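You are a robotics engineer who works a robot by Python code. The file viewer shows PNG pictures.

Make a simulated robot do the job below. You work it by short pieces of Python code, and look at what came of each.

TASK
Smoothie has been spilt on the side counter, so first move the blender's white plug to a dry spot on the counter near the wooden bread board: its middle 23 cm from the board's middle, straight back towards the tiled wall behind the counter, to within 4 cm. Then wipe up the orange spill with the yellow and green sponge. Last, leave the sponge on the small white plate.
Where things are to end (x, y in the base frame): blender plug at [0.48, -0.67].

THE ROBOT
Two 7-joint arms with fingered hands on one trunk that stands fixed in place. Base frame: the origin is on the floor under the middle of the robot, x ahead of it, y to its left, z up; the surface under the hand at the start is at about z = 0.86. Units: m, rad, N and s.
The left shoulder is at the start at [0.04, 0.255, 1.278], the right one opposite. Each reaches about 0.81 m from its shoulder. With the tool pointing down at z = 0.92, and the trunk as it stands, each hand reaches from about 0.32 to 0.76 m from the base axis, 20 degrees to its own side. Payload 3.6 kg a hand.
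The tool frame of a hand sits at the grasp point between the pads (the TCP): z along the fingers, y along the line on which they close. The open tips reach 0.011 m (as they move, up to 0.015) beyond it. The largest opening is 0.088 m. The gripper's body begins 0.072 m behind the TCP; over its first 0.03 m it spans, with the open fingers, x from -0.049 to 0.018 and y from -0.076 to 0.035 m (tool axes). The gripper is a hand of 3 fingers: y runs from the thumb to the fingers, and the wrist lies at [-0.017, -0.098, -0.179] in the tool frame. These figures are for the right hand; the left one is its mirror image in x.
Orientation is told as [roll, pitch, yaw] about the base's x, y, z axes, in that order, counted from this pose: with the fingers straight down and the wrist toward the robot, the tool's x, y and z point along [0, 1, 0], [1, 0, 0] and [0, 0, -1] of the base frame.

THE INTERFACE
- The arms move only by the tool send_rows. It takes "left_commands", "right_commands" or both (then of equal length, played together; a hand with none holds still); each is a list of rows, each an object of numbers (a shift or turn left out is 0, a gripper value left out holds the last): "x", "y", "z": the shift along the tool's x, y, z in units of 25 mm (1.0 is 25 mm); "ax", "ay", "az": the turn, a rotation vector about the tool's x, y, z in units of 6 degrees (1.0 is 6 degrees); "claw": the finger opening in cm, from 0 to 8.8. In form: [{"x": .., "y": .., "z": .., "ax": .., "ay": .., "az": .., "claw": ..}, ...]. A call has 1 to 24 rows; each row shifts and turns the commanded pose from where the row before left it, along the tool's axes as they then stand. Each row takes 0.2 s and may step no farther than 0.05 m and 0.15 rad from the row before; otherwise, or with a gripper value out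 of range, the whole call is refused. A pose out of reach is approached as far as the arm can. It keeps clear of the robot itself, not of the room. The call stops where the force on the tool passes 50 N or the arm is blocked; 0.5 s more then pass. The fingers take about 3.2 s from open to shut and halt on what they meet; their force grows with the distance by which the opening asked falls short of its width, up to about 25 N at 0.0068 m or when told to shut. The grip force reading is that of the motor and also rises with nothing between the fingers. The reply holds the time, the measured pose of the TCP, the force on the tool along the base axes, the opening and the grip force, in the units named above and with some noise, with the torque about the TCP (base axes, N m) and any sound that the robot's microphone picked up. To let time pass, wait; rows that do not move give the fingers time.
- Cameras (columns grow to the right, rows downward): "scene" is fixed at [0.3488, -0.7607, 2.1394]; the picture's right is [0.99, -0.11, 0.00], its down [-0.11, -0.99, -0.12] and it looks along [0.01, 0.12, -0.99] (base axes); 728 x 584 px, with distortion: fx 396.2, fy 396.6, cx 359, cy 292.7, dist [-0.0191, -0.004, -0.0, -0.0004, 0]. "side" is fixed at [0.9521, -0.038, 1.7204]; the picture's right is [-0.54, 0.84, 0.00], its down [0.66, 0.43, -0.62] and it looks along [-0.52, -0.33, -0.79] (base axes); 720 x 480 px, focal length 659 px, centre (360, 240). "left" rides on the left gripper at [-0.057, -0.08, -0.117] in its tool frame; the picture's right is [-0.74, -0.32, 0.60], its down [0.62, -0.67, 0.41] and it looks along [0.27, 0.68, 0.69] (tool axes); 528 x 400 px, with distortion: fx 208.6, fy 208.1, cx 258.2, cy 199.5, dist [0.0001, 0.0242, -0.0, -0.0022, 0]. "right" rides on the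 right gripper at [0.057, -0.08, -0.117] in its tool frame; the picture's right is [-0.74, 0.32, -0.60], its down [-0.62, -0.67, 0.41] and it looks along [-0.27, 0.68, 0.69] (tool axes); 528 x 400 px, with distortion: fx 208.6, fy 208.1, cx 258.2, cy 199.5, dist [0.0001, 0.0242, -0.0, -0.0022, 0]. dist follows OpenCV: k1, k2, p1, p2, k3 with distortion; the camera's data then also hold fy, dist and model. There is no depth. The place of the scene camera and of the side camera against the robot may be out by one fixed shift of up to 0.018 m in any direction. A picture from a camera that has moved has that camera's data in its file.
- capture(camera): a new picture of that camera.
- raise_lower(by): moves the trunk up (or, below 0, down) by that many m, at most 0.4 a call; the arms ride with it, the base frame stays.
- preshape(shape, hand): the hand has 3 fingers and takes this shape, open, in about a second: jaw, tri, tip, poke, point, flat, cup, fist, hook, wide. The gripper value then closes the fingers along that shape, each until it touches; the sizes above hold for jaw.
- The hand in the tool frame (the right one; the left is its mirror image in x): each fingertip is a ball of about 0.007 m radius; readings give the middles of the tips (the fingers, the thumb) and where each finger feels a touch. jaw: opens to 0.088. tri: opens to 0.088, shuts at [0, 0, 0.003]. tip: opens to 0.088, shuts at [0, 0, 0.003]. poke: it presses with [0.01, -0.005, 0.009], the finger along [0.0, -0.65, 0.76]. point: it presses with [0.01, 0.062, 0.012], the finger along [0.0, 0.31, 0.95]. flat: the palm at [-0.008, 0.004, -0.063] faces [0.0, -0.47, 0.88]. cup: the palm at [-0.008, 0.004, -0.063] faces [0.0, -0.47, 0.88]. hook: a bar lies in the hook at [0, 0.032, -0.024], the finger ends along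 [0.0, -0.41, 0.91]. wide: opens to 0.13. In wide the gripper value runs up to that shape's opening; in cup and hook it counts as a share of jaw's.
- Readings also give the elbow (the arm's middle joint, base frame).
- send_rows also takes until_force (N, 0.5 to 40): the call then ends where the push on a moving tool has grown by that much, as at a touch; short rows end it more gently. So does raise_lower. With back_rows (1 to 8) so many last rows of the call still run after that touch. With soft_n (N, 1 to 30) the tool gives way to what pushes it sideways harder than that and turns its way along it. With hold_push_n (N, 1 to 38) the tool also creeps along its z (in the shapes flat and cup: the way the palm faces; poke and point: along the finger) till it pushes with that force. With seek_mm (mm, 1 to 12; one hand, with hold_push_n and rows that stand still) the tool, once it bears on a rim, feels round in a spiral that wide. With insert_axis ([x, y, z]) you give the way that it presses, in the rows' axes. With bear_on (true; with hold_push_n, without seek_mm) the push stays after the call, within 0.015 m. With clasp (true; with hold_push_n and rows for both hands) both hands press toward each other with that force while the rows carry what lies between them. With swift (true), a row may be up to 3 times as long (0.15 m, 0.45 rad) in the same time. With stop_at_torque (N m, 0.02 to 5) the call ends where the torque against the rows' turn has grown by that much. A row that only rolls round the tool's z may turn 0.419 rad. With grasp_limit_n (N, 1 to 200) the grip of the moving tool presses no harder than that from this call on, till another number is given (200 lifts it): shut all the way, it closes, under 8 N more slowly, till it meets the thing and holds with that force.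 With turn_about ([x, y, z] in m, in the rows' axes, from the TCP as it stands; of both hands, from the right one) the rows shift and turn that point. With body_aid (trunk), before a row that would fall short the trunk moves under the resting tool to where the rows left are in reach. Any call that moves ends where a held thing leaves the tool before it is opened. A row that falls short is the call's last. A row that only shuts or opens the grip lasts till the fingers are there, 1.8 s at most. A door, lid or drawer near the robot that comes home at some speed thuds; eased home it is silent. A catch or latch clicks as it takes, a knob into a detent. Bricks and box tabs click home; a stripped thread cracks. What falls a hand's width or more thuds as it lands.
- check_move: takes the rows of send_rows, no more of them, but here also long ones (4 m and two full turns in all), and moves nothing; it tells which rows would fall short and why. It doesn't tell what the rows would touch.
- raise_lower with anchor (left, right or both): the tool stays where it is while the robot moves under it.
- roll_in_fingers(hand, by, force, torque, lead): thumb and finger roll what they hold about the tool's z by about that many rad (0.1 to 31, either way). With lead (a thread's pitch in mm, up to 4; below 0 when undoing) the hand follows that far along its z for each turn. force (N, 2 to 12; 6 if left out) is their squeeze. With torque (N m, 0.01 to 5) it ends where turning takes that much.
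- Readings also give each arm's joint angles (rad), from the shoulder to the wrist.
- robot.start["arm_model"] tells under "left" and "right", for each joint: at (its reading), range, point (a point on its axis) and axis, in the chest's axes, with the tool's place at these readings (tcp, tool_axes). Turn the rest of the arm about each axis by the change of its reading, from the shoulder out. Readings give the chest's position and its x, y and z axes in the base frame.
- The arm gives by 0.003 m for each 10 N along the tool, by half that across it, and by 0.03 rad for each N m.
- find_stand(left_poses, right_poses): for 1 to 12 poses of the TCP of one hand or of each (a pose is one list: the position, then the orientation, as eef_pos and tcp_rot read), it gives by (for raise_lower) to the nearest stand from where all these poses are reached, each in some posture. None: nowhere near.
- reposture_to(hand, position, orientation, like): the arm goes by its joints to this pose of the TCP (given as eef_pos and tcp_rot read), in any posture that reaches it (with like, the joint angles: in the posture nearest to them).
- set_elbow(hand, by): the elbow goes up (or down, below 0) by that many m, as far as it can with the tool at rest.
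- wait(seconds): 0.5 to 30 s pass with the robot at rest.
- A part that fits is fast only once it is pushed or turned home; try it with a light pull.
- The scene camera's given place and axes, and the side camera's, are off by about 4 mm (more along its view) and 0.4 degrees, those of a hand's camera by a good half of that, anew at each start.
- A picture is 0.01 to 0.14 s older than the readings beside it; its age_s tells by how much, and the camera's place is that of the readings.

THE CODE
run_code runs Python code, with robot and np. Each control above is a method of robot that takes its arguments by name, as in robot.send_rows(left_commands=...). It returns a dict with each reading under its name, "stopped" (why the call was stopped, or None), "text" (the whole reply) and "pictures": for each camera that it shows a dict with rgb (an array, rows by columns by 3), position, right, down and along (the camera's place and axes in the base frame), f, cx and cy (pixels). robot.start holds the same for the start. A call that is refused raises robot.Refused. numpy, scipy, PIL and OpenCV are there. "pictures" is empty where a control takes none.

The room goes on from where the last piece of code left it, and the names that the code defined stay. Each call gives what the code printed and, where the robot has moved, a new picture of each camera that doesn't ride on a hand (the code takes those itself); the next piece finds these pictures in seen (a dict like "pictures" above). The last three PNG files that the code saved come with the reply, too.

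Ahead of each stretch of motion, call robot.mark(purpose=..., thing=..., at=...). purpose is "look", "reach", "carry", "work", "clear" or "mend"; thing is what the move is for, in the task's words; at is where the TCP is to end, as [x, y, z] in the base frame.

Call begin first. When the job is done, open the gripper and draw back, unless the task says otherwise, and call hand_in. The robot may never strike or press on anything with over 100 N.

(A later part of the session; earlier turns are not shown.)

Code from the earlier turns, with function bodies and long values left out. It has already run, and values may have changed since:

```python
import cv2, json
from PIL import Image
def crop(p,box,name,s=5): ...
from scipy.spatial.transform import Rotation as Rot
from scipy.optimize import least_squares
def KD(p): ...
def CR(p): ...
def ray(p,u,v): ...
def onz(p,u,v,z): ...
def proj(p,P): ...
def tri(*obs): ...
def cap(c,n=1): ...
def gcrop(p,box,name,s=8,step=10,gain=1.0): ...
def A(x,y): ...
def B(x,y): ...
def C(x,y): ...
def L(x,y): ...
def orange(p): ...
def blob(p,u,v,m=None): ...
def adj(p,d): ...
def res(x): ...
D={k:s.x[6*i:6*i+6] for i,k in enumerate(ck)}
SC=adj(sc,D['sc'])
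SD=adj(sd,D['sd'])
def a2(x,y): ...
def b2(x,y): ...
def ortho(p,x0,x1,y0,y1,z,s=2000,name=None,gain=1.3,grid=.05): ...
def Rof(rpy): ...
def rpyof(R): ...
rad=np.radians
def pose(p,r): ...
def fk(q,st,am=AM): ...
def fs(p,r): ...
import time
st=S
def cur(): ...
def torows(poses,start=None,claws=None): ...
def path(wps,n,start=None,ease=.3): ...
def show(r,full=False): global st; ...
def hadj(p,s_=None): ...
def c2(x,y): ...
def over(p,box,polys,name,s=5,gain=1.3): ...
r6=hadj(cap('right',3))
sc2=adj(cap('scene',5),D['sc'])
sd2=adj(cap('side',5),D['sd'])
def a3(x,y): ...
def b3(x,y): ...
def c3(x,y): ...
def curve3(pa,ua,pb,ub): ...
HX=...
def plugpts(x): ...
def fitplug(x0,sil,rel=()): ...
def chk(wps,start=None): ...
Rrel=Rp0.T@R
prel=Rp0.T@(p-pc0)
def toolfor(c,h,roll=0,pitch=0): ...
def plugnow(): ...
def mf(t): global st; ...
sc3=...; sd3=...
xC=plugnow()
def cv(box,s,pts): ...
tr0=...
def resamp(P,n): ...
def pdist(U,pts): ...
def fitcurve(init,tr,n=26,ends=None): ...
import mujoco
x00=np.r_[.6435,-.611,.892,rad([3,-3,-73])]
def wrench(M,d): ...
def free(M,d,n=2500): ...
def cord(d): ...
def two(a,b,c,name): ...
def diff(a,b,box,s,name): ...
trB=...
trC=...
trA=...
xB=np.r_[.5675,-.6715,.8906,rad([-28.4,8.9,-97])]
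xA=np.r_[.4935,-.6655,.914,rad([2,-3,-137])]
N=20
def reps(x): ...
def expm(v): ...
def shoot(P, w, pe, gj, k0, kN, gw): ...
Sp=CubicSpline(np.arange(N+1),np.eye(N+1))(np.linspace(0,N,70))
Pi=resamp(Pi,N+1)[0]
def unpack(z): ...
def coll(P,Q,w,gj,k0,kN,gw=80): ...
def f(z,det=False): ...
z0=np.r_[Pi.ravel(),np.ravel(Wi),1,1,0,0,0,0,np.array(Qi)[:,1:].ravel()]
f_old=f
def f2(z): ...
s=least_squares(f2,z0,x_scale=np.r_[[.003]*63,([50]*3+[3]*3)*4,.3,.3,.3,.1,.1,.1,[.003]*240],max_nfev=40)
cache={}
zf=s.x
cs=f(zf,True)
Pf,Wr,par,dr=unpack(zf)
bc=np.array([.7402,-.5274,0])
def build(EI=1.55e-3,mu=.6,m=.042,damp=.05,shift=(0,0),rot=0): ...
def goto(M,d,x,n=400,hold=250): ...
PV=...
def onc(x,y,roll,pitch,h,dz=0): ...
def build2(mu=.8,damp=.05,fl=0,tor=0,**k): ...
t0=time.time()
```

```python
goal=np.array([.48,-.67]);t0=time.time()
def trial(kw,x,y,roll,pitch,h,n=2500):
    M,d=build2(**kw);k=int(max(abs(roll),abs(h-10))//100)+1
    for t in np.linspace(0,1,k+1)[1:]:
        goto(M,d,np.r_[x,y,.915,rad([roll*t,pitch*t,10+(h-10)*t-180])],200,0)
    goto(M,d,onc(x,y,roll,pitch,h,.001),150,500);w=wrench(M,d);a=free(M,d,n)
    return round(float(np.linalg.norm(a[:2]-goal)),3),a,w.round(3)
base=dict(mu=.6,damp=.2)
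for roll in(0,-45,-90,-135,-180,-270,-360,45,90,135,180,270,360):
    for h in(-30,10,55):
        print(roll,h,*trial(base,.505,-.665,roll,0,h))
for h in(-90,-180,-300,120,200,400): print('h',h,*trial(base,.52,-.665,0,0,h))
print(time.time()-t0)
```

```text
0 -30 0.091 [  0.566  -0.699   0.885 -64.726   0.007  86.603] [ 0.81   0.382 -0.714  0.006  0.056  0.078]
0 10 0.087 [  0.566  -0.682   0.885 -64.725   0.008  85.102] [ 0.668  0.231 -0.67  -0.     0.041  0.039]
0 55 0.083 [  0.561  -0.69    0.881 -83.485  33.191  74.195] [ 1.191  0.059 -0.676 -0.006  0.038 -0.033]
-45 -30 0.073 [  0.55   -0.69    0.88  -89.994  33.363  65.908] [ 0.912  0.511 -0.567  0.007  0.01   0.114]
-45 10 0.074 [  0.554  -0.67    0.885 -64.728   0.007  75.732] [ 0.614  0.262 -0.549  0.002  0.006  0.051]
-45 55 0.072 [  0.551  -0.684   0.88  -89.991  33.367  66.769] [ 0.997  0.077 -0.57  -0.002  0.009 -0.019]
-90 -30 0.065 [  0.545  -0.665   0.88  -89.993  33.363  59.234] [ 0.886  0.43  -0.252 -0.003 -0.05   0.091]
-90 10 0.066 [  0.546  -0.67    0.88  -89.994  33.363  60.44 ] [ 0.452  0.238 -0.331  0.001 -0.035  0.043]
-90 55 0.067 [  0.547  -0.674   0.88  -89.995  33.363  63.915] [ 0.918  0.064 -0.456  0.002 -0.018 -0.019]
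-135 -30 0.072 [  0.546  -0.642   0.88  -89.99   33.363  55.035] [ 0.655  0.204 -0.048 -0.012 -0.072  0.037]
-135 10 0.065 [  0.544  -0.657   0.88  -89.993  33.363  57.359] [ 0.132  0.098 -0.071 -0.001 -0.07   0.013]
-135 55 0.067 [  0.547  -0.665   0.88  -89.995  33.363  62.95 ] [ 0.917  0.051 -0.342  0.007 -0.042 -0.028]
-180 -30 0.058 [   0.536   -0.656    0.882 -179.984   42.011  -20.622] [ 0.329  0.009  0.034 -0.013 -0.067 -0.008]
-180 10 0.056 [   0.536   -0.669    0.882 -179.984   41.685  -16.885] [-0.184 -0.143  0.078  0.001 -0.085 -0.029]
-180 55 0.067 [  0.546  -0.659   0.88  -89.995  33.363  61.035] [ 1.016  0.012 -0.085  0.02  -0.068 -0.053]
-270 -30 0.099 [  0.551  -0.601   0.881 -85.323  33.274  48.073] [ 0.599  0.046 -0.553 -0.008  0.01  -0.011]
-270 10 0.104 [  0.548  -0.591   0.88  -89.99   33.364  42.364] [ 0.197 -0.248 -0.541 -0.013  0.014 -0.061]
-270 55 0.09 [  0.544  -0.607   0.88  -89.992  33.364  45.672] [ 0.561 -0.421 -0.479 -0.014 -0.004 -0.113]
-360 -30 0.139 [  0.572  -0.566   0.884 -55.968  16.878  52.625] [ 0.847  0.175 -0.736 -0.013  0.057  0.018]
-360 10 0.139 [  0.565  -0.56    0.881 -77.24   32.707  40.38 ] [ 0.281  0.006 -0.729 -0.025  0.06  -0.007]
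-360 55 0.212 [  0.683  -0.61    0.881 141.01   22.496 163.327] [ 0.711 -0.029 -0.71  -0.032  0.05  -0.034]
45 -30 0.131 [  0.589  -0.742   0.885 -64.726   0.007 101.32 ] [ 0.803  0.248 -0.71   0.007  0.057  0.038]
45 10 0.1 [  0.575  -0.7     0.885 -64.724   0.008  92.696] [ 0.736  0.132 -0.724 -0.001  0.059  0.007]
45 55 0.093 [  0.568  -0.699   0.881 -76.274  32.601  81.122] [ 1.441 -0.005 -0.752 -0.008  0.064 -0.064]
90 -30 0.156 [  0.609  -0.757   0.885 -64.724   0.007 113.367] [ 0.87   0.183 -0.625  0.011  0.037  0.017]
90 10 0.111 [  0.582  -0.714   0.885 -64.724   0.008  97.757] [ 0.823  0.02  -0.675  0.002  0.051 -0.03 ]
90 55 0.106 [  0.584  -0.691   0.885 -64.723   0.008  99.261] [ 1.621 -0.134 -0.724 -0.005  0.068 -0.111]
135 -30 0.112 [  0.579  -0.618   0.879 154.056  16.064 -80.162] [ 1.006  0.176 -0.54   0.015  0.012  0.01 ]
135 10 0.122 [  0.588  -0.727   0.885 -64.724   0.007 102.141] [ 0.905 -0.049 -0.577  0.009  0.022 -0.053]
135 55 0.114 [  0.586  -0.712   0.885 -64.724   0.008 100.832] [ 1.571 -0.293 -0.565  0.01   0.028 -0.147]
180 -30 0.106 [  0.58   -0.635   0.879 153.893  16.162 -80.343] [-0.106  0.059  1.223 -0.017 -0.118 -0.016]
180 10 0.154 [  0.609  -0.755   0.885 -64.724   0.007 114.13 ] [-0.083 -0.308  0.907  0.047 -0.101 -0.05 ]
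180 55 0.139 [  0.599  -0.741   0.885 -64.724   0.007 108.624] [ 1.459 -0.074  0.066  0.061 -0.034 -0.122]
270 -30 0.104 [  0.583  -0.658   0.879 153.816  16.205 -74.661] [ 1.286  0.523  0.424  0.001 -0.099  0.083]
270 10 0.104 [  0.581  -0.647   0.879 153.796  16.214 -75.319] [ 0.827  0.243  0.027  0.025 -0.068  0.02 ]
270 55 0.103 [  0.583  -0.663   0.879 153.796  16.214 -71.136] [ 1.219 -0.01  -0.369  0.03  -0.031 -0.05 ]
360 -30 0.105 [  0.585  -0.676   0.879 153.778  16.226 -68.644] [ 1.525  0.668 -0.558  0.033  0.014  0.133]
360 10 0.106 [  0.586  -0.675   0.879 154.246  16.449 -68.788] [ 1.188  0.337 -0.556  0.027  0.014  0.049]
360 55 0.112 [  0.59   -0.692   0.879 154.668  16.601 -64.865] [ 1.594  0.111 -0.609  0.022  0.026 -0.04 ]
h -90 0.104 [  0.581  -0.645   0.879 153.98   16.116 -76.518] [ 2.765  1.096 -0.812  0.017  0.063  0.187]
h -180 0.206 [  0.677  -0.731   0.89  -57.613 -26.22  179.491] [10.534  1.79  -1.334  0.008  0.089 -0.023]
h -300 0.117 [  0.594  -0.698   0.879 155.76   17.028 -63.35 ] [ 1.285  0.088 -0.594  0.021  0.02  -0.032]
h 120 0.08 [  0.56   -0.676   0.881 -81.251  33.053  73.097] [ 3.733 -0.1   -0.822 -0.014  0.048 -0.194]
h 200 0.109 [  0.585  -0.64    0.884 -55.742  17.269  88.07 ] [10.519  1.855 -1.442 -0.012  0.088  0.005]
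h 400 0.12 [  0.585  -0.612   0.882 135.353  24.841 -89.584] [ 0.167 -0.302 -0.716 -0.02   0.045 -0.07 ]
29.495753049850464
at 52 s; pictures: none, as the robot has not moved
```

```python
t0=time.time()
for sh in[(0,0),(-.02,-.004),(-.035,-.007),(-.035,.007)]:
    for rot in(15,0,-12,-24):
        print(sh,rot,*trial(dict(base,shift=sh,rot=rot),.505,-.66,-20,0,65))
print(time.time()-t0)
```

```text
(0, 0) 15 0.097 [  0.576  -0.682   0.88  -89.991  33.367  67.776] [ 2.474  0.103 -0.639 -0.005  0.031 -0.101]
(0, 0) 0 0.071 [  0.55   -0.684   0.88  -89.992  33.363  65.248] [ 1.372 -0.001 -0.638 -0.005  0.026 -0.051]
(0, 0) -12 0.055 [  0.534  -0.682   0.881 -83.822  33.207  69.618] [ 0.789 -0.007 -0.616 -0.004  0.02  -0.023]
(0, 0) -24 0.047 [  0.527  -0.668   0.884 -60.056   9.199  83.325] [ 0.376  0.031 -0.589 -0.004  0.012 -0.003]
(-0.02, -0.004) 15 0.077 [  0.556  -0.682   0.88  -89.995  33.363  66.843] [ 1.439  0.077 -0.631 -0.005  0.026 -0.052]
(-0.02, -0.004) 0 0.056 [  0.535  -0.682   0.88  -85.839  33.292  68.223] [ 0.809  0.013 -0.614 -0.004  0.02  -0.023]
(-0.02, -0.004) -12 0.047 [  0.527  -0.668   0.885 -60.178   8.97   79.758] [ 0.431  0.022 -0.593 -0.004  0.013 -0.005]
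(-0.02, -0.004) -24 0.048 [  0.528  -0.667   0.884 -55.737  17.264  96.795] [ 0.148  0.062 -0.567 -0.003  0.006  0.008]
(-0.035, -0.007) 15 0.065 [  0.544  -0.682   0.88  -89.989  33.363  67.048] [ 0.974  0.066 -0.617 -0.005  0.022 -0.029]
(-0.035, -0.007) 0 0.05 [  0.529  -0.679   0.882 -71.779  32.018  76.599] [ 0.525  0.027 -0.598 -0.004  0.015 -0.009]
(-0.035, -0.007) -12 0.046 [  0.526  -0.669   0.884 -55.742  17.268  88.92 ] [ 0.243  0.043 -0.577 -0.003  0.009  0.003]
(-0.035, -0.007) -24 0.052 [  0.532  -0.663   0.884 -55.733  17.257 111.113] [ 0.027  0.084 -0.552 -0.003  0.003  0.012]
(-0.035, 0.007) 15 0.069 [  0.548  -0.681   0.88  -89.989  33.363  70.301] [ 0.979  0.124 -0.619 -0.006  0.022 -0.026]
(-0.035, 0.007) 0 0.052 [  0.531  -0.679   0.882 -73.447  32.254  79.272] [ 0.51   0.064 -0.598 -0.004  0.015 -0.006]
(-0.035, 0.007) -12 0.047 [  0.527  -0.669   0.884 -55.742  17.268  91.799] [ 0.224  0.068 -0.575 -0.004  0.009  0.006]
(-0.035, 0.007) -24 0.054 [  0.533  -0.662   0.884 -55.733  17.257 115.339] [ 0.008  0.097 -0.55  -0.003  0.002  0.014]
7.5647361278533936
at 52 s; pictures: none, as the robot has not moved
```

```python
t0=time.time();rng=np.random.default_rng(0);out=[]
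while time.time()-t0<45:
    kw=dict(EI=1.75e-3,m=rng.uniform(.015,.06),mu=rng.uniform(.4,1.3),damp=10**rng.uniform(-1.4,-.4),fl=rng.choice([0,0,.001,.003,.006]),tor=rng.choice([0,.005,.02]))
    M,d=build2(**kw);w=wrench(M,d);goto(M,d,onc(.476,-.672,0,-3,42));a=free(M,d,2500)
    e=np.linalg.norm((a[[0,1,3,4,5]]-[.5675,-.6715,-28,9,83])/[.005,.007,12,12,8])
    out.append((e,kw,a,w[:3]))
out.sort(key=lambda o:o[0])
for e,kw,a,w in out[:8]: print(round(e,1),{k:round(float(v),4) for k,v in kw.items()},a,w)
best=[o[1] for o in out[:3]]
for sh,rot in[((0,0),0),((0,0),-22),((-.03,-.005),-15),((-.03,-.005),-21),((-.037,-.005),-22),((-.03,-.02),-22)]:
  for x,roll,h in[(.47,0,65),(.49,-10,75),(.49,-90,35)]:
    print(sh,rot,x,roll,h,[(lambda r:(r[0],int(r[1][3]),int(r[1][5])))(trial(dict(b,shift=sh,rot=rot),x,-.667,roll,0,h,2000)) for b in best])
```

```text
3.2 {'EI': 0.0018, 'm': 0.0314, 'mu': 0.4949, 'damp': 0.1695, 'fl': 0.003, 'tor': 0.02} [  0.567  -0.683   0.884 -58.831  11.56   89.206] [ 1.5074  0.3386 -0.6496]
3.2 {'EI': 0.0018, 'm': 0.0366, 'mu': 0.6091, 'damp': 0.2523, 'fl': 0.0, 'tor': 0.02} [  0.566  -0.683   0.885 -60.764   7.839  82.591] [ 1.5604  0.3516 -0.6997]
3.2 {'EI': 0.0018, 'm': 0.0321, 'mu': 0.7868, 'damp': 0.1227, 'fl': 0.001, 'tor': 0.02} [  0.567  -0.683   0.885 -60.216   8.914  88.482] [ 1.4735  0.3294 -0.6573]
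3.2 {'EI': 0.0018, 'm': 0.0292, 'mu': 0.5644, 'damp': 0.3021, 'fl': 0.0, 'tor': 0.02} [  0.574  -0.682   0.884 -57.6    13.877  87.006] [ 1.5878  0.3577 -0.6273]
3.3 {'EI': 0.0018, 'm': 0.0294, 'mu': 0.5688, 'damp': 0.1873, 'fl': 0.001, 'tor': 0.0} [  0.57   -0.684   0.884 -59.839   9.63   88.575] [ 1.5196  0.3417 -0.6293]
3.3 {'EI': 0.0018, 'm': 0.0386, 'mu': 0.48, 'damp': 0.3819, 'fl': 0.0, 'tor': 0.005} [  0.573  -0.682   0.885 -60.249   8.836  87.861] [ 1.6259  0.3659 -0.7194]
3.4 {'EI': 0.0018, 'm': 0.027, 'mu': 0.885, 'damp': 0.1103, 'fl': 0.0, 'tor': 0.02} [  0.574  -0.682   0.884 -59.211  10.843  90.254] [ 1.4641  0.3267 -0.607 ]
3.4 {'EI': 0.0018, 'm': 0.0179, 'mu': 1.1515, 'damp': 0.0959, 'fl': 0.001, 'tor': 0.0} [  0.565  -0.684   0.885 -62.178   5.064  86.128] [ 1.4531  0.3235 -0.5187]
(0, 0) 0 0.47 0 65 [(0.08, -57, 83), (0.083, -61, 80), (0.082, -66, 80)]
(0, 0) 0 0.49 -10 75 [(0.081, -57, 84), (0.083, -61, 79), (0.08, -64, 80)]
(0, 0) 0 0.49 -90 35 [(0.071, -72, 69), (0.076, -77, 68), (0.069, -82, 66)]
(0, 0) -22 0.47 0 65 [(0.047, -51, 85), (0.049, -56, 83), (0.049, -56, 86)]
(0, 0) -22 0.49 -10 75 [(0.048, -49, 85), (0.051, -55, 84), (0.051, -55, 85)]
(0, 0) -22 0.49 -90 35 [(0.035, -62, 63), (0.042, -61, 72), (0.033, -61, 66)]
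(-0.03, -0.005) -15 0.47 0 65 [(0.033, -44, 84), (0.043, -55, 87), (0.041, -55, 87)]
(-0.03, -0.005) -15 0.49 -10 75 [(0.034, -38, 84), (0.048, -55, 87), (0.042, -51, 87)]
(-0.03, -0.005) -15 0.49 -90 35 [(0.024, -55, 61), (0.027, -59, 70), (0.022, -59, 66)]
(-0.03, -0.005) -21 0.47 0 65 [(0.022, -36, 82), (0.042, -57, 94), (0.033, -50, 89)]
(-0.03, -0.005) -21 0.49 -10 75 [(0.026, -29, 82), (0.04, -49, 89), (0.033, -42, 86)]
(-0.03, -0.005) -21 0.49 -90 35 [(0.02, -55, 63), (0.021, -56, 72), (0.017, -56, 68)]
(-0.037, -0.005) -22 0.47 0 65 [(0.016, -29, 79), (0.041, -57, 98), (0.03, -49, 91)]
(-0.037, -0.005) -22 0.49 -10 75 [(0.02, -20, 79), (0.035, -43, 90), (0.029, -36, 86)]
(-0.037, -0.005) -22 0.49 -90 35 [(0.018, -55, 63), (0.017, -55, 72), (0.017, -55, 71)]
(-0.03, -0.02) -22 0.47 0 65 [(0.02, -35, 79), (0.04, -54, 90), (0.03, -49, 85)]
(-0.03, -0.02) -22 0.49 -10 75 [(0.025, -29, 80), (0.038, -48, 86), (0.032, -41, 83)]
(-0.03, -0.02) -22 0.49 -90 35 [(0.019, -55, 60), (0.019, -56, 69), (0.016, -57, 65)]
at 52 s; pictures: none, as the robot has not moved
```

```python
M,d=build2(**best[1])
for c,ro,pi,h in[([.465,-.674,.912],0,-12,-25),([.455,-.676,.912],0,-12,-25),([.445,-.678,.912],0,-12,-25),([.51,-.665,.902],-10,0,50),([.53,-.668,.902],-15,0,60),([.5675,-.671,.9],-28,9,83),([.585,-.671,.9],-10,-5,88)]:
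    goto(M,d,np.r_[c,rad([ro,pi,h-180])],400,1500);print(c,h,wrench(M,d).round(3),toolfor(c,h,ro,pi))
print(chk([toolfor([.455,-.676,.912],-25,0,-12),toolfor([.51,-.665,.902],50,-10,0)]))
```

```text
[0.465, -0.674, 0.912] -25 [ 3.201  0.966 -0.799  0.024  0.029  0.156] (array([ 0.4675, -0.6736,  0.9152]), array([ -22.6063,   -8.4034, -128.1242]))
[0.455, -0.676, 0.912] -25 [ 4.755  1.372 -0.895  0.032  0.014  0.209] (array([ 0.4575, -0.6756,  0.9152]), array([ -22.6063,   -8.4034, -128.1242]))
[0.445, -0.678, 0.912] -25 [ 7.438  2.091 -1.085  0.045 -0.009  0.299] (array([ 0.4475, -0.6776,  0.9152]), array([ -22.6063,   -8.4034, -128.1242]))
[0.51, -0.665, 0.902] 50 [ 1.039  0.103 -0.644 -0.005  0.035 -0.014] (array([ 0.5102, -0.6634,  0.9058]), array([-13.3763,   4.1583, -54.5225]))
[0.53, -0.668, 0.902] 60 [ 0.73   0.086 -0.606 -0.006  0.025 -0.01 ] (array([ 0.5303, -0.6666,  0.9058]), array([-14.6442,   8.9972, -44.6679]))
[0.5675, -0.671, 0.9] 83 [ 0.368  0.054 -0.553 -0.006  0.011 -0.006] (array([ 0.568 , -0.6703,  0.904 ]), array([ -8.6843,  23.6984, -18.9476]))
[0.585, -0.671, 0.9] 88 [ 0.257  0.045 -0.554 -0.006  0.01  -0.004] (array([ 0.5842, -0.6693,  0.9036]), array([-18.2223,   2.8912, -16.8206]))
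every row is in reach
at 52 s; pictures: scene, side
```

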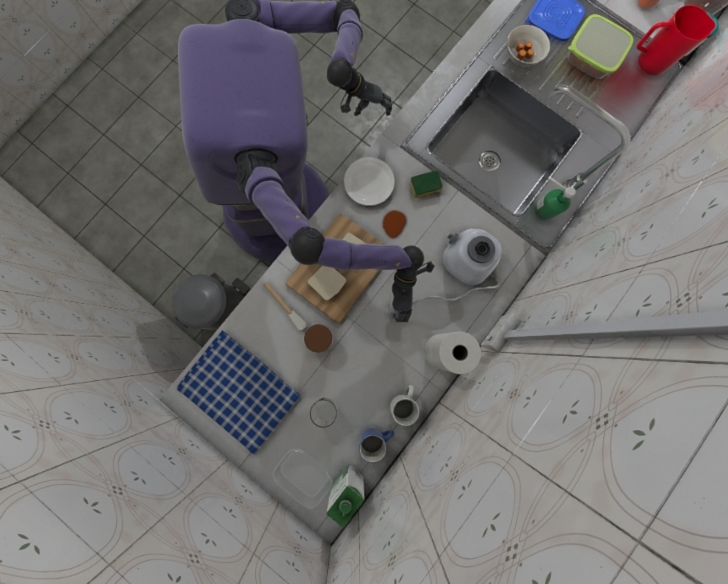

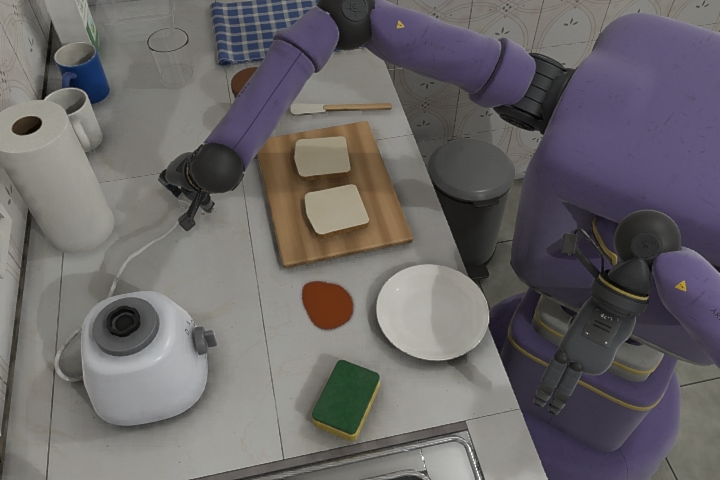

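```python
robot.mark(purpose='mend',thing="blender's white plug",at=[.51,-.664,.906])
show(robot.send_rows(right_commands=torows(path([toolfor([.466,-.673,.908],-18,0,-8)],7))+[{}]*4));print(st.get('right_mean force'),st['right_wrist_torque'])
r13=hadj(cap('right',2));sd5=adj(cap('side',3),D['sd'])
if st['stopped'] is None:
    show(robot.send_rows(right_commands=torows(path([toolfor([.49,-.669,.904],12,-4,-3),toolfor([.51,-.665,.902],50,-10,0)],12))))
    mf(3)
r14=hadj(cap('right',2));sd6=adj(cap('side',3),D['sd']);sc6=adj(cap('scene',3),D['sc'])
xD=plugnow();goto(M,d,xD,400,1500);print(wrench(M,d));two(sc6,sd6,cord(d),'a.png')
Image.fromarray(np.hstack([r13['rgb'],r14['rgb']])).save('b.png')
```

```text
stopped None t 54.2 pos [0.4678, -0.6725, 0.9104] rot [ -18.7   -7.3 -121.5] F [3.1, 0.8, -0.5] w 0.0397 g 18.3 elbow [0.2997, -0.482, 1.1473] q [-0.784, 2.3, 0.309, 0.895, 1.726, -1.738, 1.756]
[2.62, 0.67, -1.04] [0.03, 0.02, 0.12]
stopped None t 57.1 pos [0.5106, -0.663, 0.9038] rot [-13.3   3.9 -55. ] F [0.4, 0.5, -0.7] w 0.0396 g 18.5 elbow [0.1962, -0.5378, 1.1529] q [-0.304, 1.981, 0.241, 1.421, 1.344, -1.173, 1.04]
60.1 [0.5096, -0.6633, 0.9049] mean [0.66, 0.11, -0.86] T [-0.05, -0.01, -0.06] left [0.03, 0.01, -0.1]
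[ 1.0476  0.1042 -0.6402 -0.0051  0.0353 -0.0138]
at 60 s; pictures: scene, side, a.png, b.png
```

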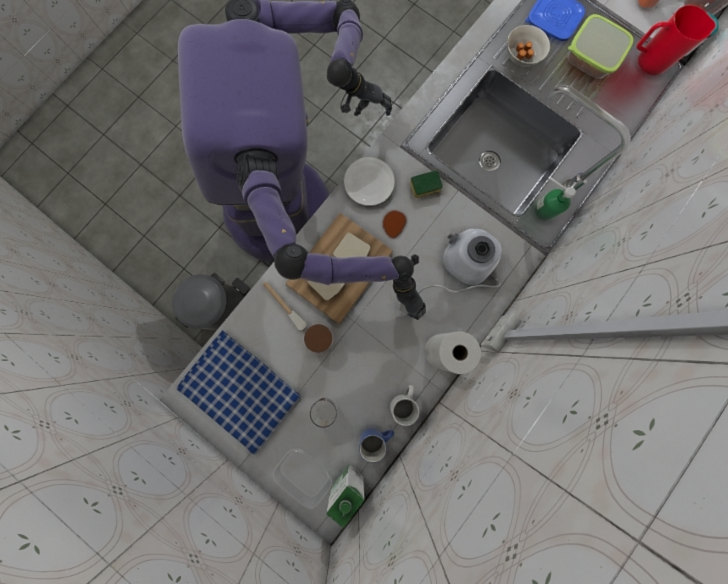

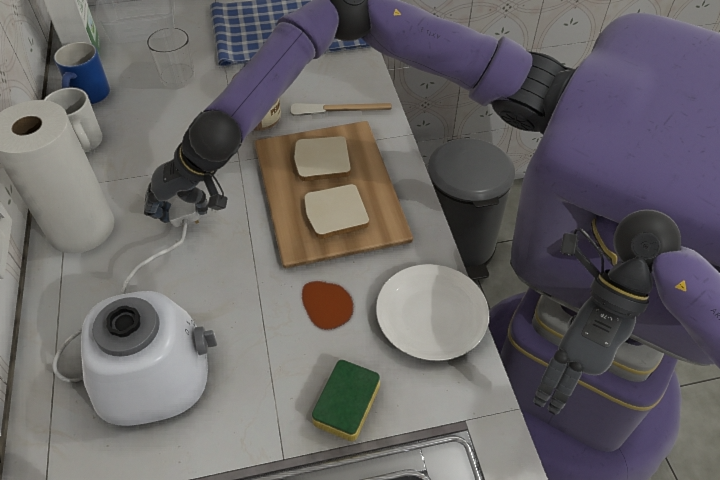

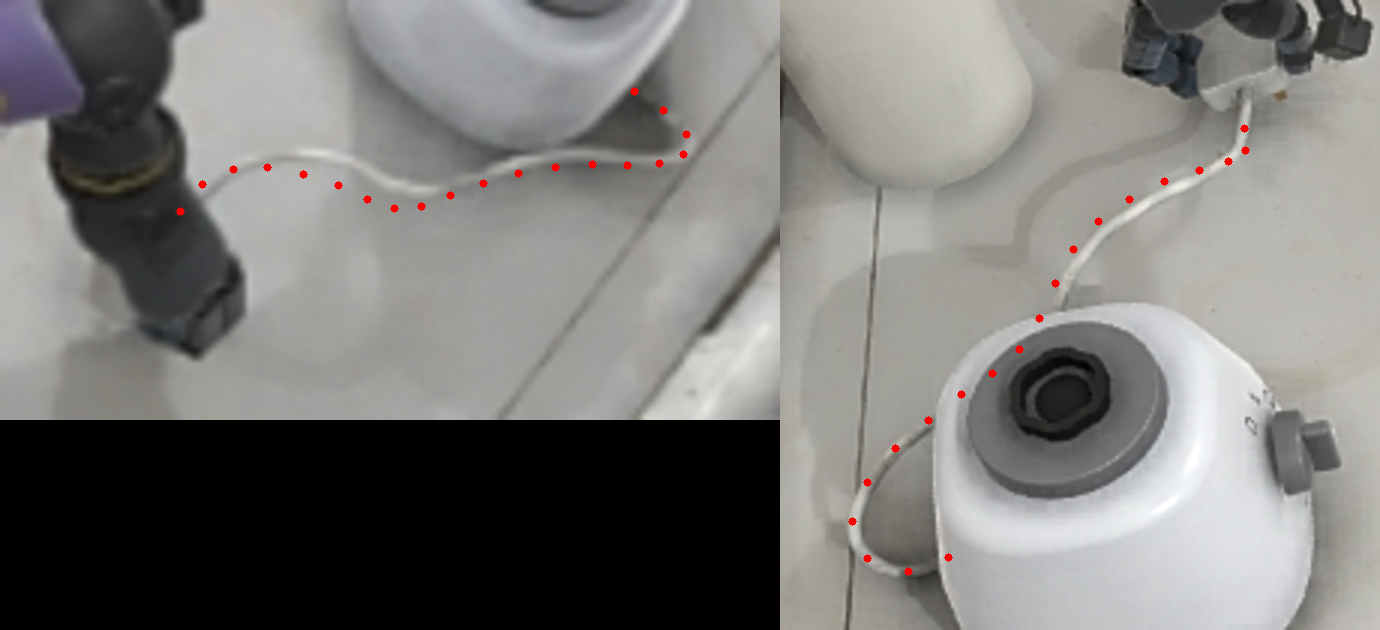

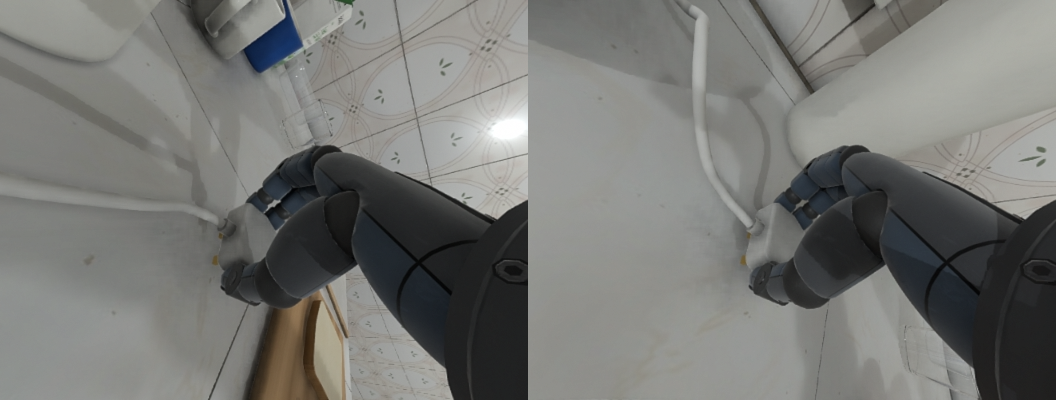

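```python
T,Bm,rl=plugpts(xD);over(r14,(130,100,330,320),[(T,(255,0,0)),(Bm,(0,0,255)),([rl],(0,255,0))],'a.png',4)
gcrop(sc6,(385,260,515,330),'b.png',8,10,1.5);gcrop(sd6,(30,130,250,400),'c.png',4,20,1.4)
```

```text
at 60 s; pictures: a.png, b.png, c.png
```

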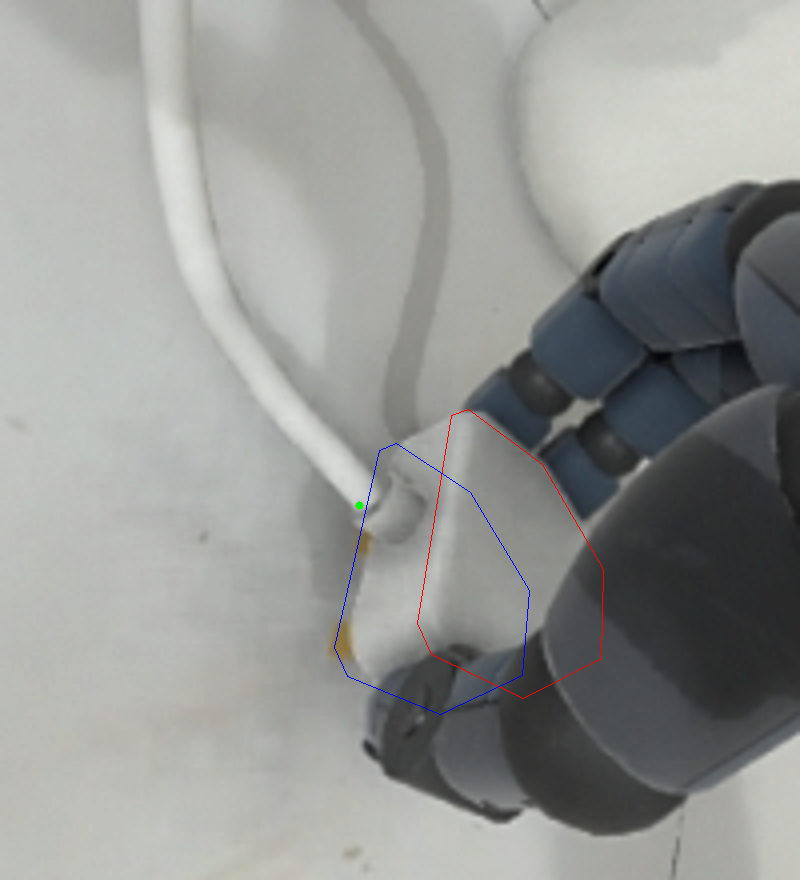

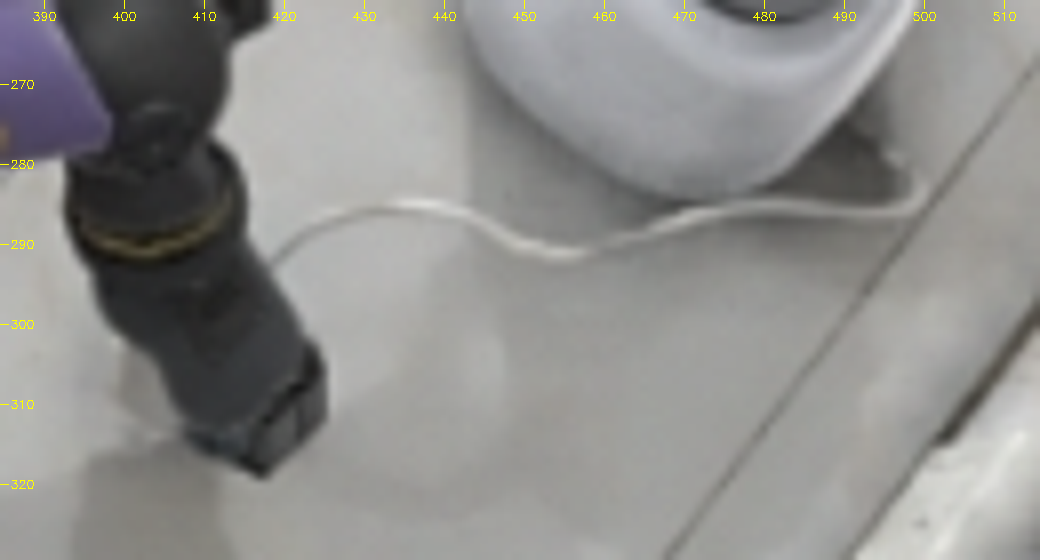

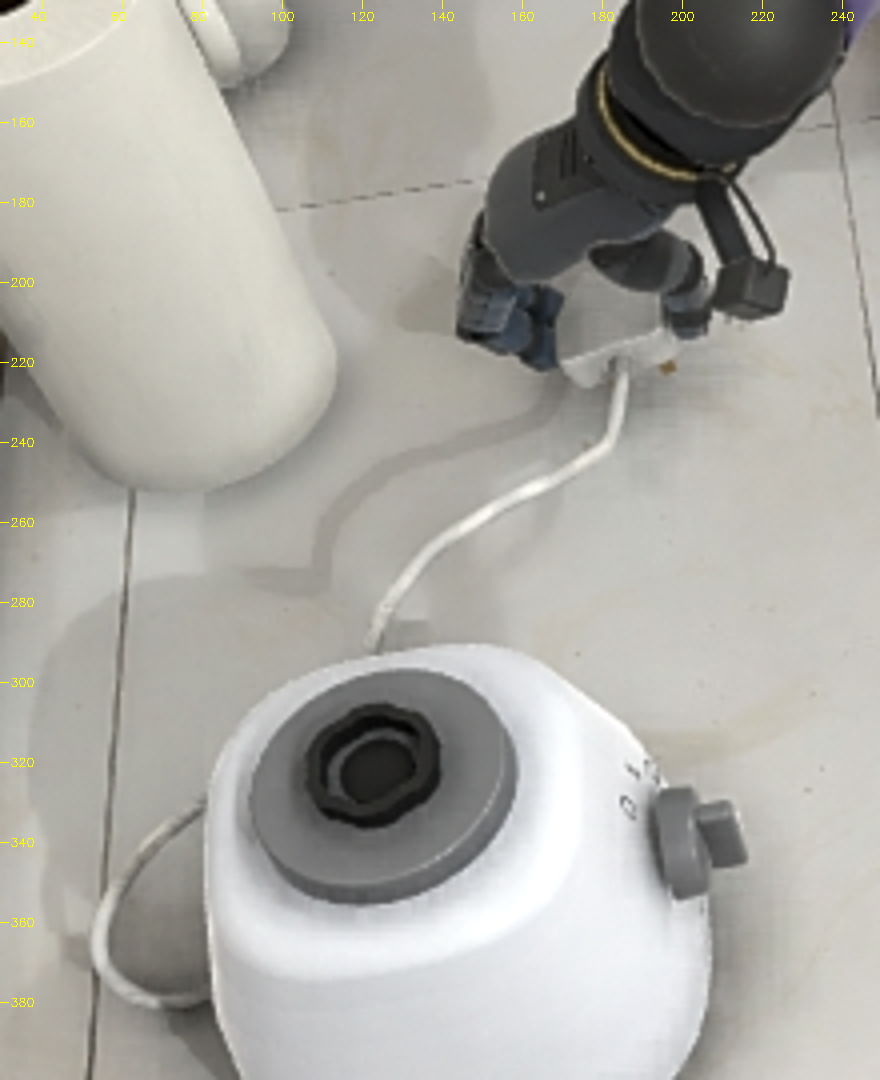

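```python
gcrop(sd5,(30,130,250,400),'a.png',4,20,1.4);gcrop(r13,(0,120,300,320),'b.png',3,20,1.4);gcrop(r14,(100,0,330,320),'c.png',3,20,1.3)
```

```text
at 60 s; pictures: a.png, b.png, c.png
```

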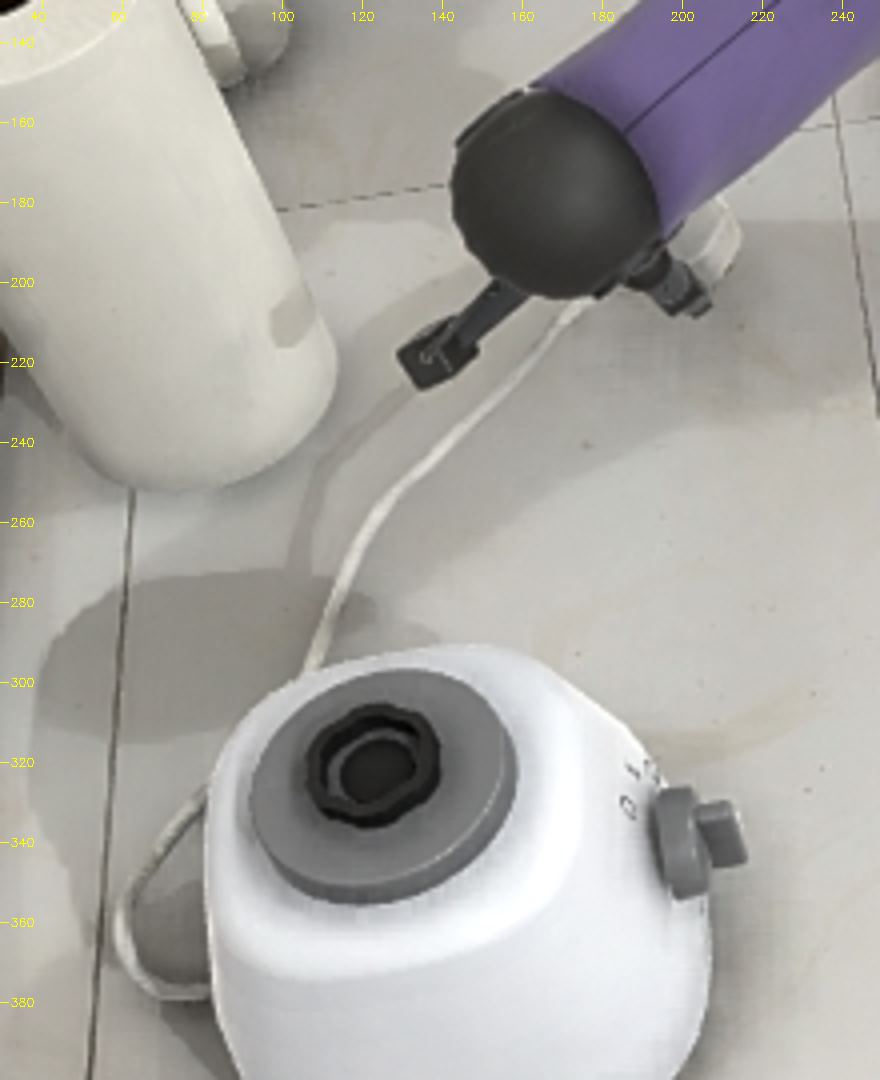

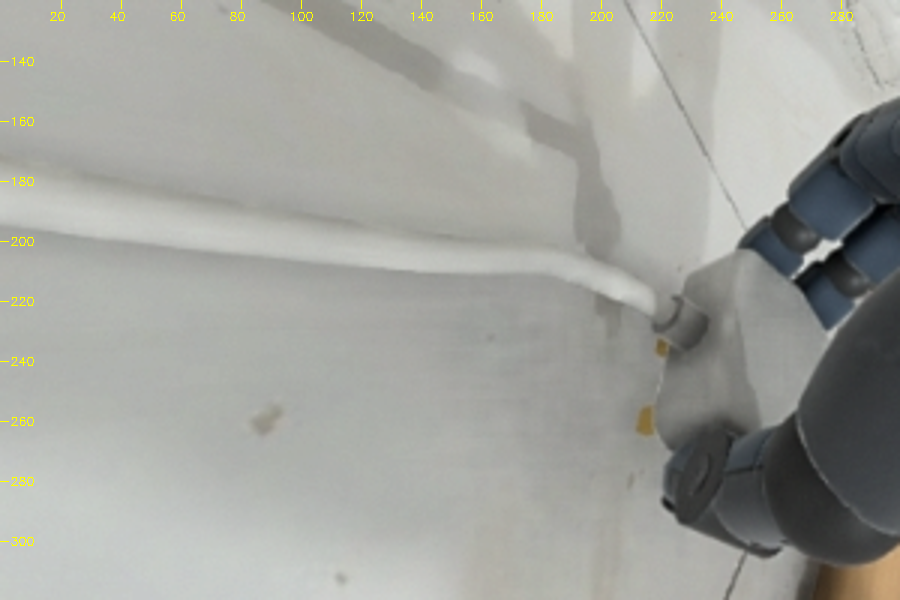

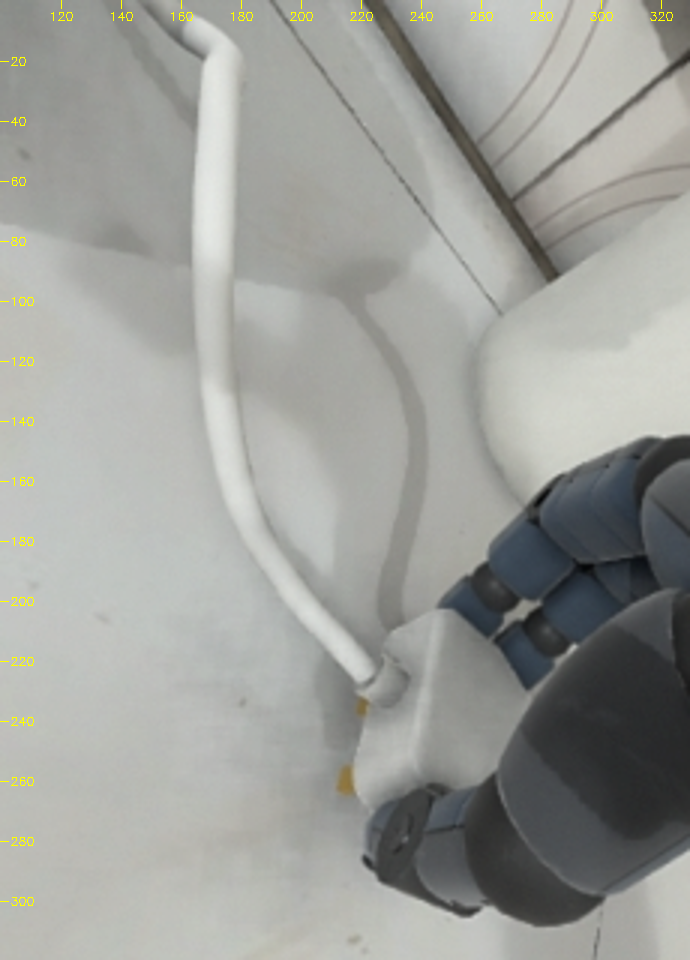

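```python
xD2,cst=fitplug(xD,[(r14,cv((130,100),4,[(400,438),(465,410),(490,420),(540,460),(575,515),(352,600),(350,640),(368,678)]),.5),(sd6,cv((30,130),4,[(560,365),(585,387),(655,363),(676,345),(564,320)]),1)],[(r14,cv((130,100),4,[(372,505)])[0],.5),(sd6,cv((30,130),4,[(621,372)])[0],1)])
print(xD[:3],np.degrees(xD[3:]),xD2[:3],np.degrees(xD2[3:]),cst)
trD=[(sc6,cv((385,260),8,[(280,257),(320,225),(370,207),(420,204),(470,217),(520,246),(570,254),(630,238),(700,213),(770,204),(850,211),(905,208),(918,188),(895,157),(862,127)])),
(sd6,cv((30,130),4,[(621,380),(617,420),(600,452),(545,482),(480,517),(430,555),(392,597),(376,642),(198,808),(150,850),(115,895),(100,940),(115,980),(155,1000),(200,997)])),
(r14,cv((100,0),3,[(362,672),(310,612),(255,535),(225,440),(212,300),(216,160),(222,60),(160,8)]))]
trO=[(sd5,cv((30,130),4,[(570,315),(520,372),(460,432),(395,492),(355,555),(330,615),(315,660),(200,800),(160,850),(128,900),(125,945),(150,985),(200,992)])),
(r13,cv((0,120),3,[(650,300),(610,280),(555,262),(440,254),(300,238),(150,217),(10,197)]))]
trA2=[(SD,np.array([(195,222),(193.5,235),(175,245),(155,255),(137,267),(126,288),(70,343),(60,361),(65,376),(78,379.)])),(r6,cv((0,0),2,[(428,533),(380,560),(330,595),(270,615),(190,620),(100,617),(10,612)]))]
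def fromtool(pos,rpy):
    Rp=Rof(rad(rpy))@Rrel.T;return np.r_[np.array(pos)-Rp@prel,Rot.from_matrix(Rp).as_euler('xyz')]
xO=fromtool([0.4678,-0.6725,0.9104],[-18.7,-7.3,-121.5])
xA2=np.r_[.4774,-.6734,.8933,rad([2,-3,-141.5])]
ST=[(x00,tr0,None,None),(xA,trA,([1.3,.1,-1.6],.5),0),(xA2,trA2,None,0),(xB,trB,None,None),(xC,trC,([1.51,.37,-.76],.05),1),(xO,trO,([2.62,.67,-1.04],.25),1),(xD,trD,([.66,.11,-.86],.11),1)]
M,d=build();Qi=[];Wi=[]
for j,(x,*_) in enumerate(ST):
    goto(M,d,x+np.r_[0,0,.002,0,0,0]);Qi.append(np.r_[cord(d),[reps(x)[0]]]);w=wrench(M,d);w[2]+=.048*9.81
    w[3:]+=np.cross(x[:3]-reps(x)[0],w[:3]);Wi.append(-w)
K=len(ST)
def unp(z): return z[:63].reshape(-1,3),z[63:63+6*K].reshape(K,6),z[63+6*K:71+6*K],z[71+6*K:74+6*K],z[74+6*K:86+6*K].reshape(2,6),z[86+6*K:].reshape(K,N,3)
def g(z,mode,det=False):
    P,Wr,(EI,gj,k0,kN,My,cp,Wp,Wc),dr,hd,QQ=unp(z);Rr=expm(dr)@reps(x00)[1];r=[];cs=[]
    seg=np.diff(P,axis=0);sl=np.linalg.norm(seg,axis=1);l=sl.mean();al=np.zeros((N+1,3));kk=np.r_[k0,np.ones(N-1),kN]*l/(EI*1e-3)
    for j,((x,tr,fm,hi),w) in enumerate(zip(ST,Wr)):
        Re=RE[j];c=x[:3]
        if hi is not None: c=c+Re@hd[hi,:3];Re=Re@expm(hd[hi,3:])
        pe=c+Re@[-.027,0,0];Q=np.r_[[P[0]],QQ[j]]
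        F=w[:3]+np.c_[np.zeros((N+1,2)),-Wc*(N-np.arange(N+1))/N/2]
        Mo=w[3:]+np.cross(Q[-1]-Q,F);t=np.gradient(Q,axis=0);t/=np.linalg.norm(t,axis=1)[:,None]
        Me=Mo+(gj-1)*(Mo*t).sum(1)[:,None]*t;R=np.eye(3);out=[]
        for i in range(N+1):
            m=R.T@Me[i]
            if mode:
                dv=m-al[i];n=np.sqrt(dv@dv)+1e-9;ex=n-abs(My)
                if ex>0: al[i]+=dv/n*ex
            R=R@expm((m+cp*al[i])*kk[i])
            if i<N: out.append(R@seg[i])
        e=np.array(out)-np.diff(Q,axis=0);key=Q.tobytes()
        if key not in cache: cache[key]=np.concatenate([pdist(proj(p,Sp@Q),t)/(1 if p['f']>300 else 2.5) for p,t in tr])/.6
        rr=cache[key];r+=[rr,e.ravel()/.0003,(Q[-1]-pe)/.0015,cv2.Rodrigues(R@Rr@Re.T)[0][:,0]/.04];cs.append((Q,al.copy()))
        if det: print('rms',np.sqrt(np.mean(rr**2)).round(2),r[-2].round(1),r[-1].round(1),(-w-[0,0,Wp,0,0,0]).round(3))
        if fm: r.append((-w[:3]-[0,0,Wp]-fm[0])/fm[1])
    r+=[np.diff(P,3,axis=0).ravel()*220,np.diff(P,2,axis=0).ravel()*100,(sl-l)*2000,(P[0]-Pi[0])*[500,500,200],Wr[0,:3]/.1,Wr[0,3:]/.003,[(gj-1)/.5,(k0-.5)/.4,(kN-.3)/.4,(Wp-.5)/.2,(Wc-.15)/.08,(My-.02)/.05,(cp-1)/10],dr/.15,hd[:,:3].ravel()/.002,hd[:,3:].ravel()/.1]
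    if det: return cs
    return np.concatenate(r)
RE=[reps(s_[0])[1] for s_ in ST]
xs=np.r_[[.003]*63,([.1]*3+[.005]*3)*K,.3,.3,.3,.3,.005,.5,.1,.05,[.1]*3,([.002]*3+[.1]*3)*2,[.003]*(60*K)]
z1=np.r_[Pf.ravel(),np.ravel(Wi),1.55,1,.3,0,.02,.3,.47,.14,dr,np.zeros(12),np.array(Qi)[:,1:].ravel()]
t0=time.time();s0=least_squares(g,z1,args=(0,),x_scale=xs,max_nfev=22);cache={}
print(s0.cost,time.time()-t0);g(s0.x,0,True);print(unp(s0.x)[2],unp(s0.x)[4])
```

```text
[ 0.5093 -0.6649  0.9011] [  -9.8648   -0.0669 -130.4793] [ 0.5095 -0.6628  0.9045] [ -12.9041    4.7298 -130.8783] 2.9519229592518395
348.00253877141597 27.203200817108154
rms 0.86 [ 0.6 -2.  -2.7] [ 0.4 -0.8 -0.5] [-0.232  0.106 -0.584 -0.     0.001  0.006]
rms 1.11 [-0.4 -0.1 -1.6] [ 1.  -0.2  0.3] [ 1.189  0.143 -0.723  0.001  0.039  0.007]
rms 2.18 [-0.   0.1 -2.1] [ 1.2 -1.  -0.5] [ 1.679  0.23  -0.626  0.001  0.043  0.007]
rms 0.95 [1.4 1.1 1.8] [-1.  -0.8  0.4] [ 0.119  0.086 -0.596 -0.     0.008  0.011]
rms 1.06 [-1.2  0.4 -0.3] [ 1.2 -2.   0.7] [ 1.437  0.338 -0.803  0.003  0.052  0.041]
rms 1.21 [-1.   0.2 -2. ] [2.2 1.1 0.5] [ 2.709  0.842 -0.793  0.013  0.033  0.103]
rms 1.77 [ 1.9 -0.3  4.2] [-3.1  0.1 -0.4] [ 1.008  0.105 -0.744  0.001  0.031 -0.001]
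[ 1.8114  0.9237  0.3478 -0.2393  0.02    1.      0.4919  0.1089] [[ 0.0003 -0.001  -0.01   -0.2078 -0.078   0.019 ]
 [ 0.0021  0.0008  0.0054 -0.1901 -0.1131  0.1173]]
at 60 s; pictures: none, as the robot has not moved
```

```python
sols=[]
for My in(.008,.035):
    z=s0.x.copy();z[63+6*K+4]=My;z[63+6*K+5]=.3
    t0=time.time();s1=least_squares(g,z,args=(1,),x_scale=xs,max_nfev=22);cache={};sols.append(s1)
    print(s1.cost,time.time()-t0);g(s1.x,1,True);print(unp(s1.x)[2],unp(s1.x)[4])
```

```text
271.13443057403475 20.771724700927734
rms 0.7 [ 1.  -1.1 -1.2] [-1.8 -0.2  0.1] [-0.245  0.13  -0.605 -0.001 -0.001  0.007]
rms 1.14 [-0.4 -0.1 -1.5] [ 0.9 -0.1  0.6] [ 1.506  0.181 -0.766  0.004  0.041  0.007]
rms 2.16 [ 0.   0.2 -2. ] [ 0.8 -0.9 -0.4] [ 1.941  0.276 -0.631  0.005  0.04   0.009]
rms 0.8 [1.4 0.7 0.9] [-0.3 -1.4  0.4] [-0.101  0.075 -0.585  0.001 -0.001  0.01 ]
rms 0.99 [-0.4  0.8  0.2] [-0.4 -1.1  1.3] [ 1.5    0.377 -0.807  0.007  0.046  0.049]
rms 1.11 [-0.4  1.2 -2.3] [2.1 0.2 0.5] [ 2.559  0.825 -0.754  0.015  0.025  0.108]
rms 1.35 [ 1.1 -0.9  2.1] [-1.3  0.1 -1.3] [ 0.594  0.054 -0.716  0.002  0.026 -0.005]
[ 2.5569  0.8054  0.2613 -0.1701  0.0306  1.9056  0.5043  0.1449] [[-0.     -0.0013 -0.0095 -0.1663 -0.0941  0.0038]
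 [ 0.0019 -0.0018  0.001  -0.2033 -0.0283  0.0497]]
243.50502926196077 18.76460027694702
rms 0.69 [ 0.9 -1.1 -1.1] [-1.8 -0.7  0.6] [-0.307  0.129 -0.615 -0.001 -0.002  0.006]
rms 1.1 [-0.4 -0.2 -1.4] [ 0.7 -0.1  0.4] [ 1.528  0.192 -0.775  0.005  0.038  0.008]
rms 2.01 [-0.3  0.1 -1.7] [ 0.8 -0.8 -0.7] [ 1.982  0.29  -0.633  0.006  0.035  0.009]
rms 0.81 [1.4 1.  1.2] [-0.3 -0.9  0.2] [-0.097  0.083 -0.592  0.001 -0.003  0.01 ]
rms 0.93 [-1.   1.   0.5] [-0.7 -0.9  1.3] [ 1.495  0.388 -0.805  0.007  0.042  0.051]
rms 1.01 [-0.2  0.8 -2.1] [2.5 0.3 0.1] [ 2.457  0.814 -0.726  0.015  0.016  0.104]
rms 1.25 [ 1.  -0.4  0.9] [ 0.  -0.6 -2.5] [ 0.627  0.053 -0.723  0.002  0.026 -0.007]
[ 2.5852  0.7656  0.2536 -0.11    0.0366  3.0043  0.5566  0.0558] [[ 0.0012 -0.0014 -0.0083 -0.1441 -0.1307  0.0128]
 [ 0.0017 -0.003  -0.0014 -0.2051  0.0187 -0.0122]]
at 60 s; pictures: none, as the robot has not moved
```

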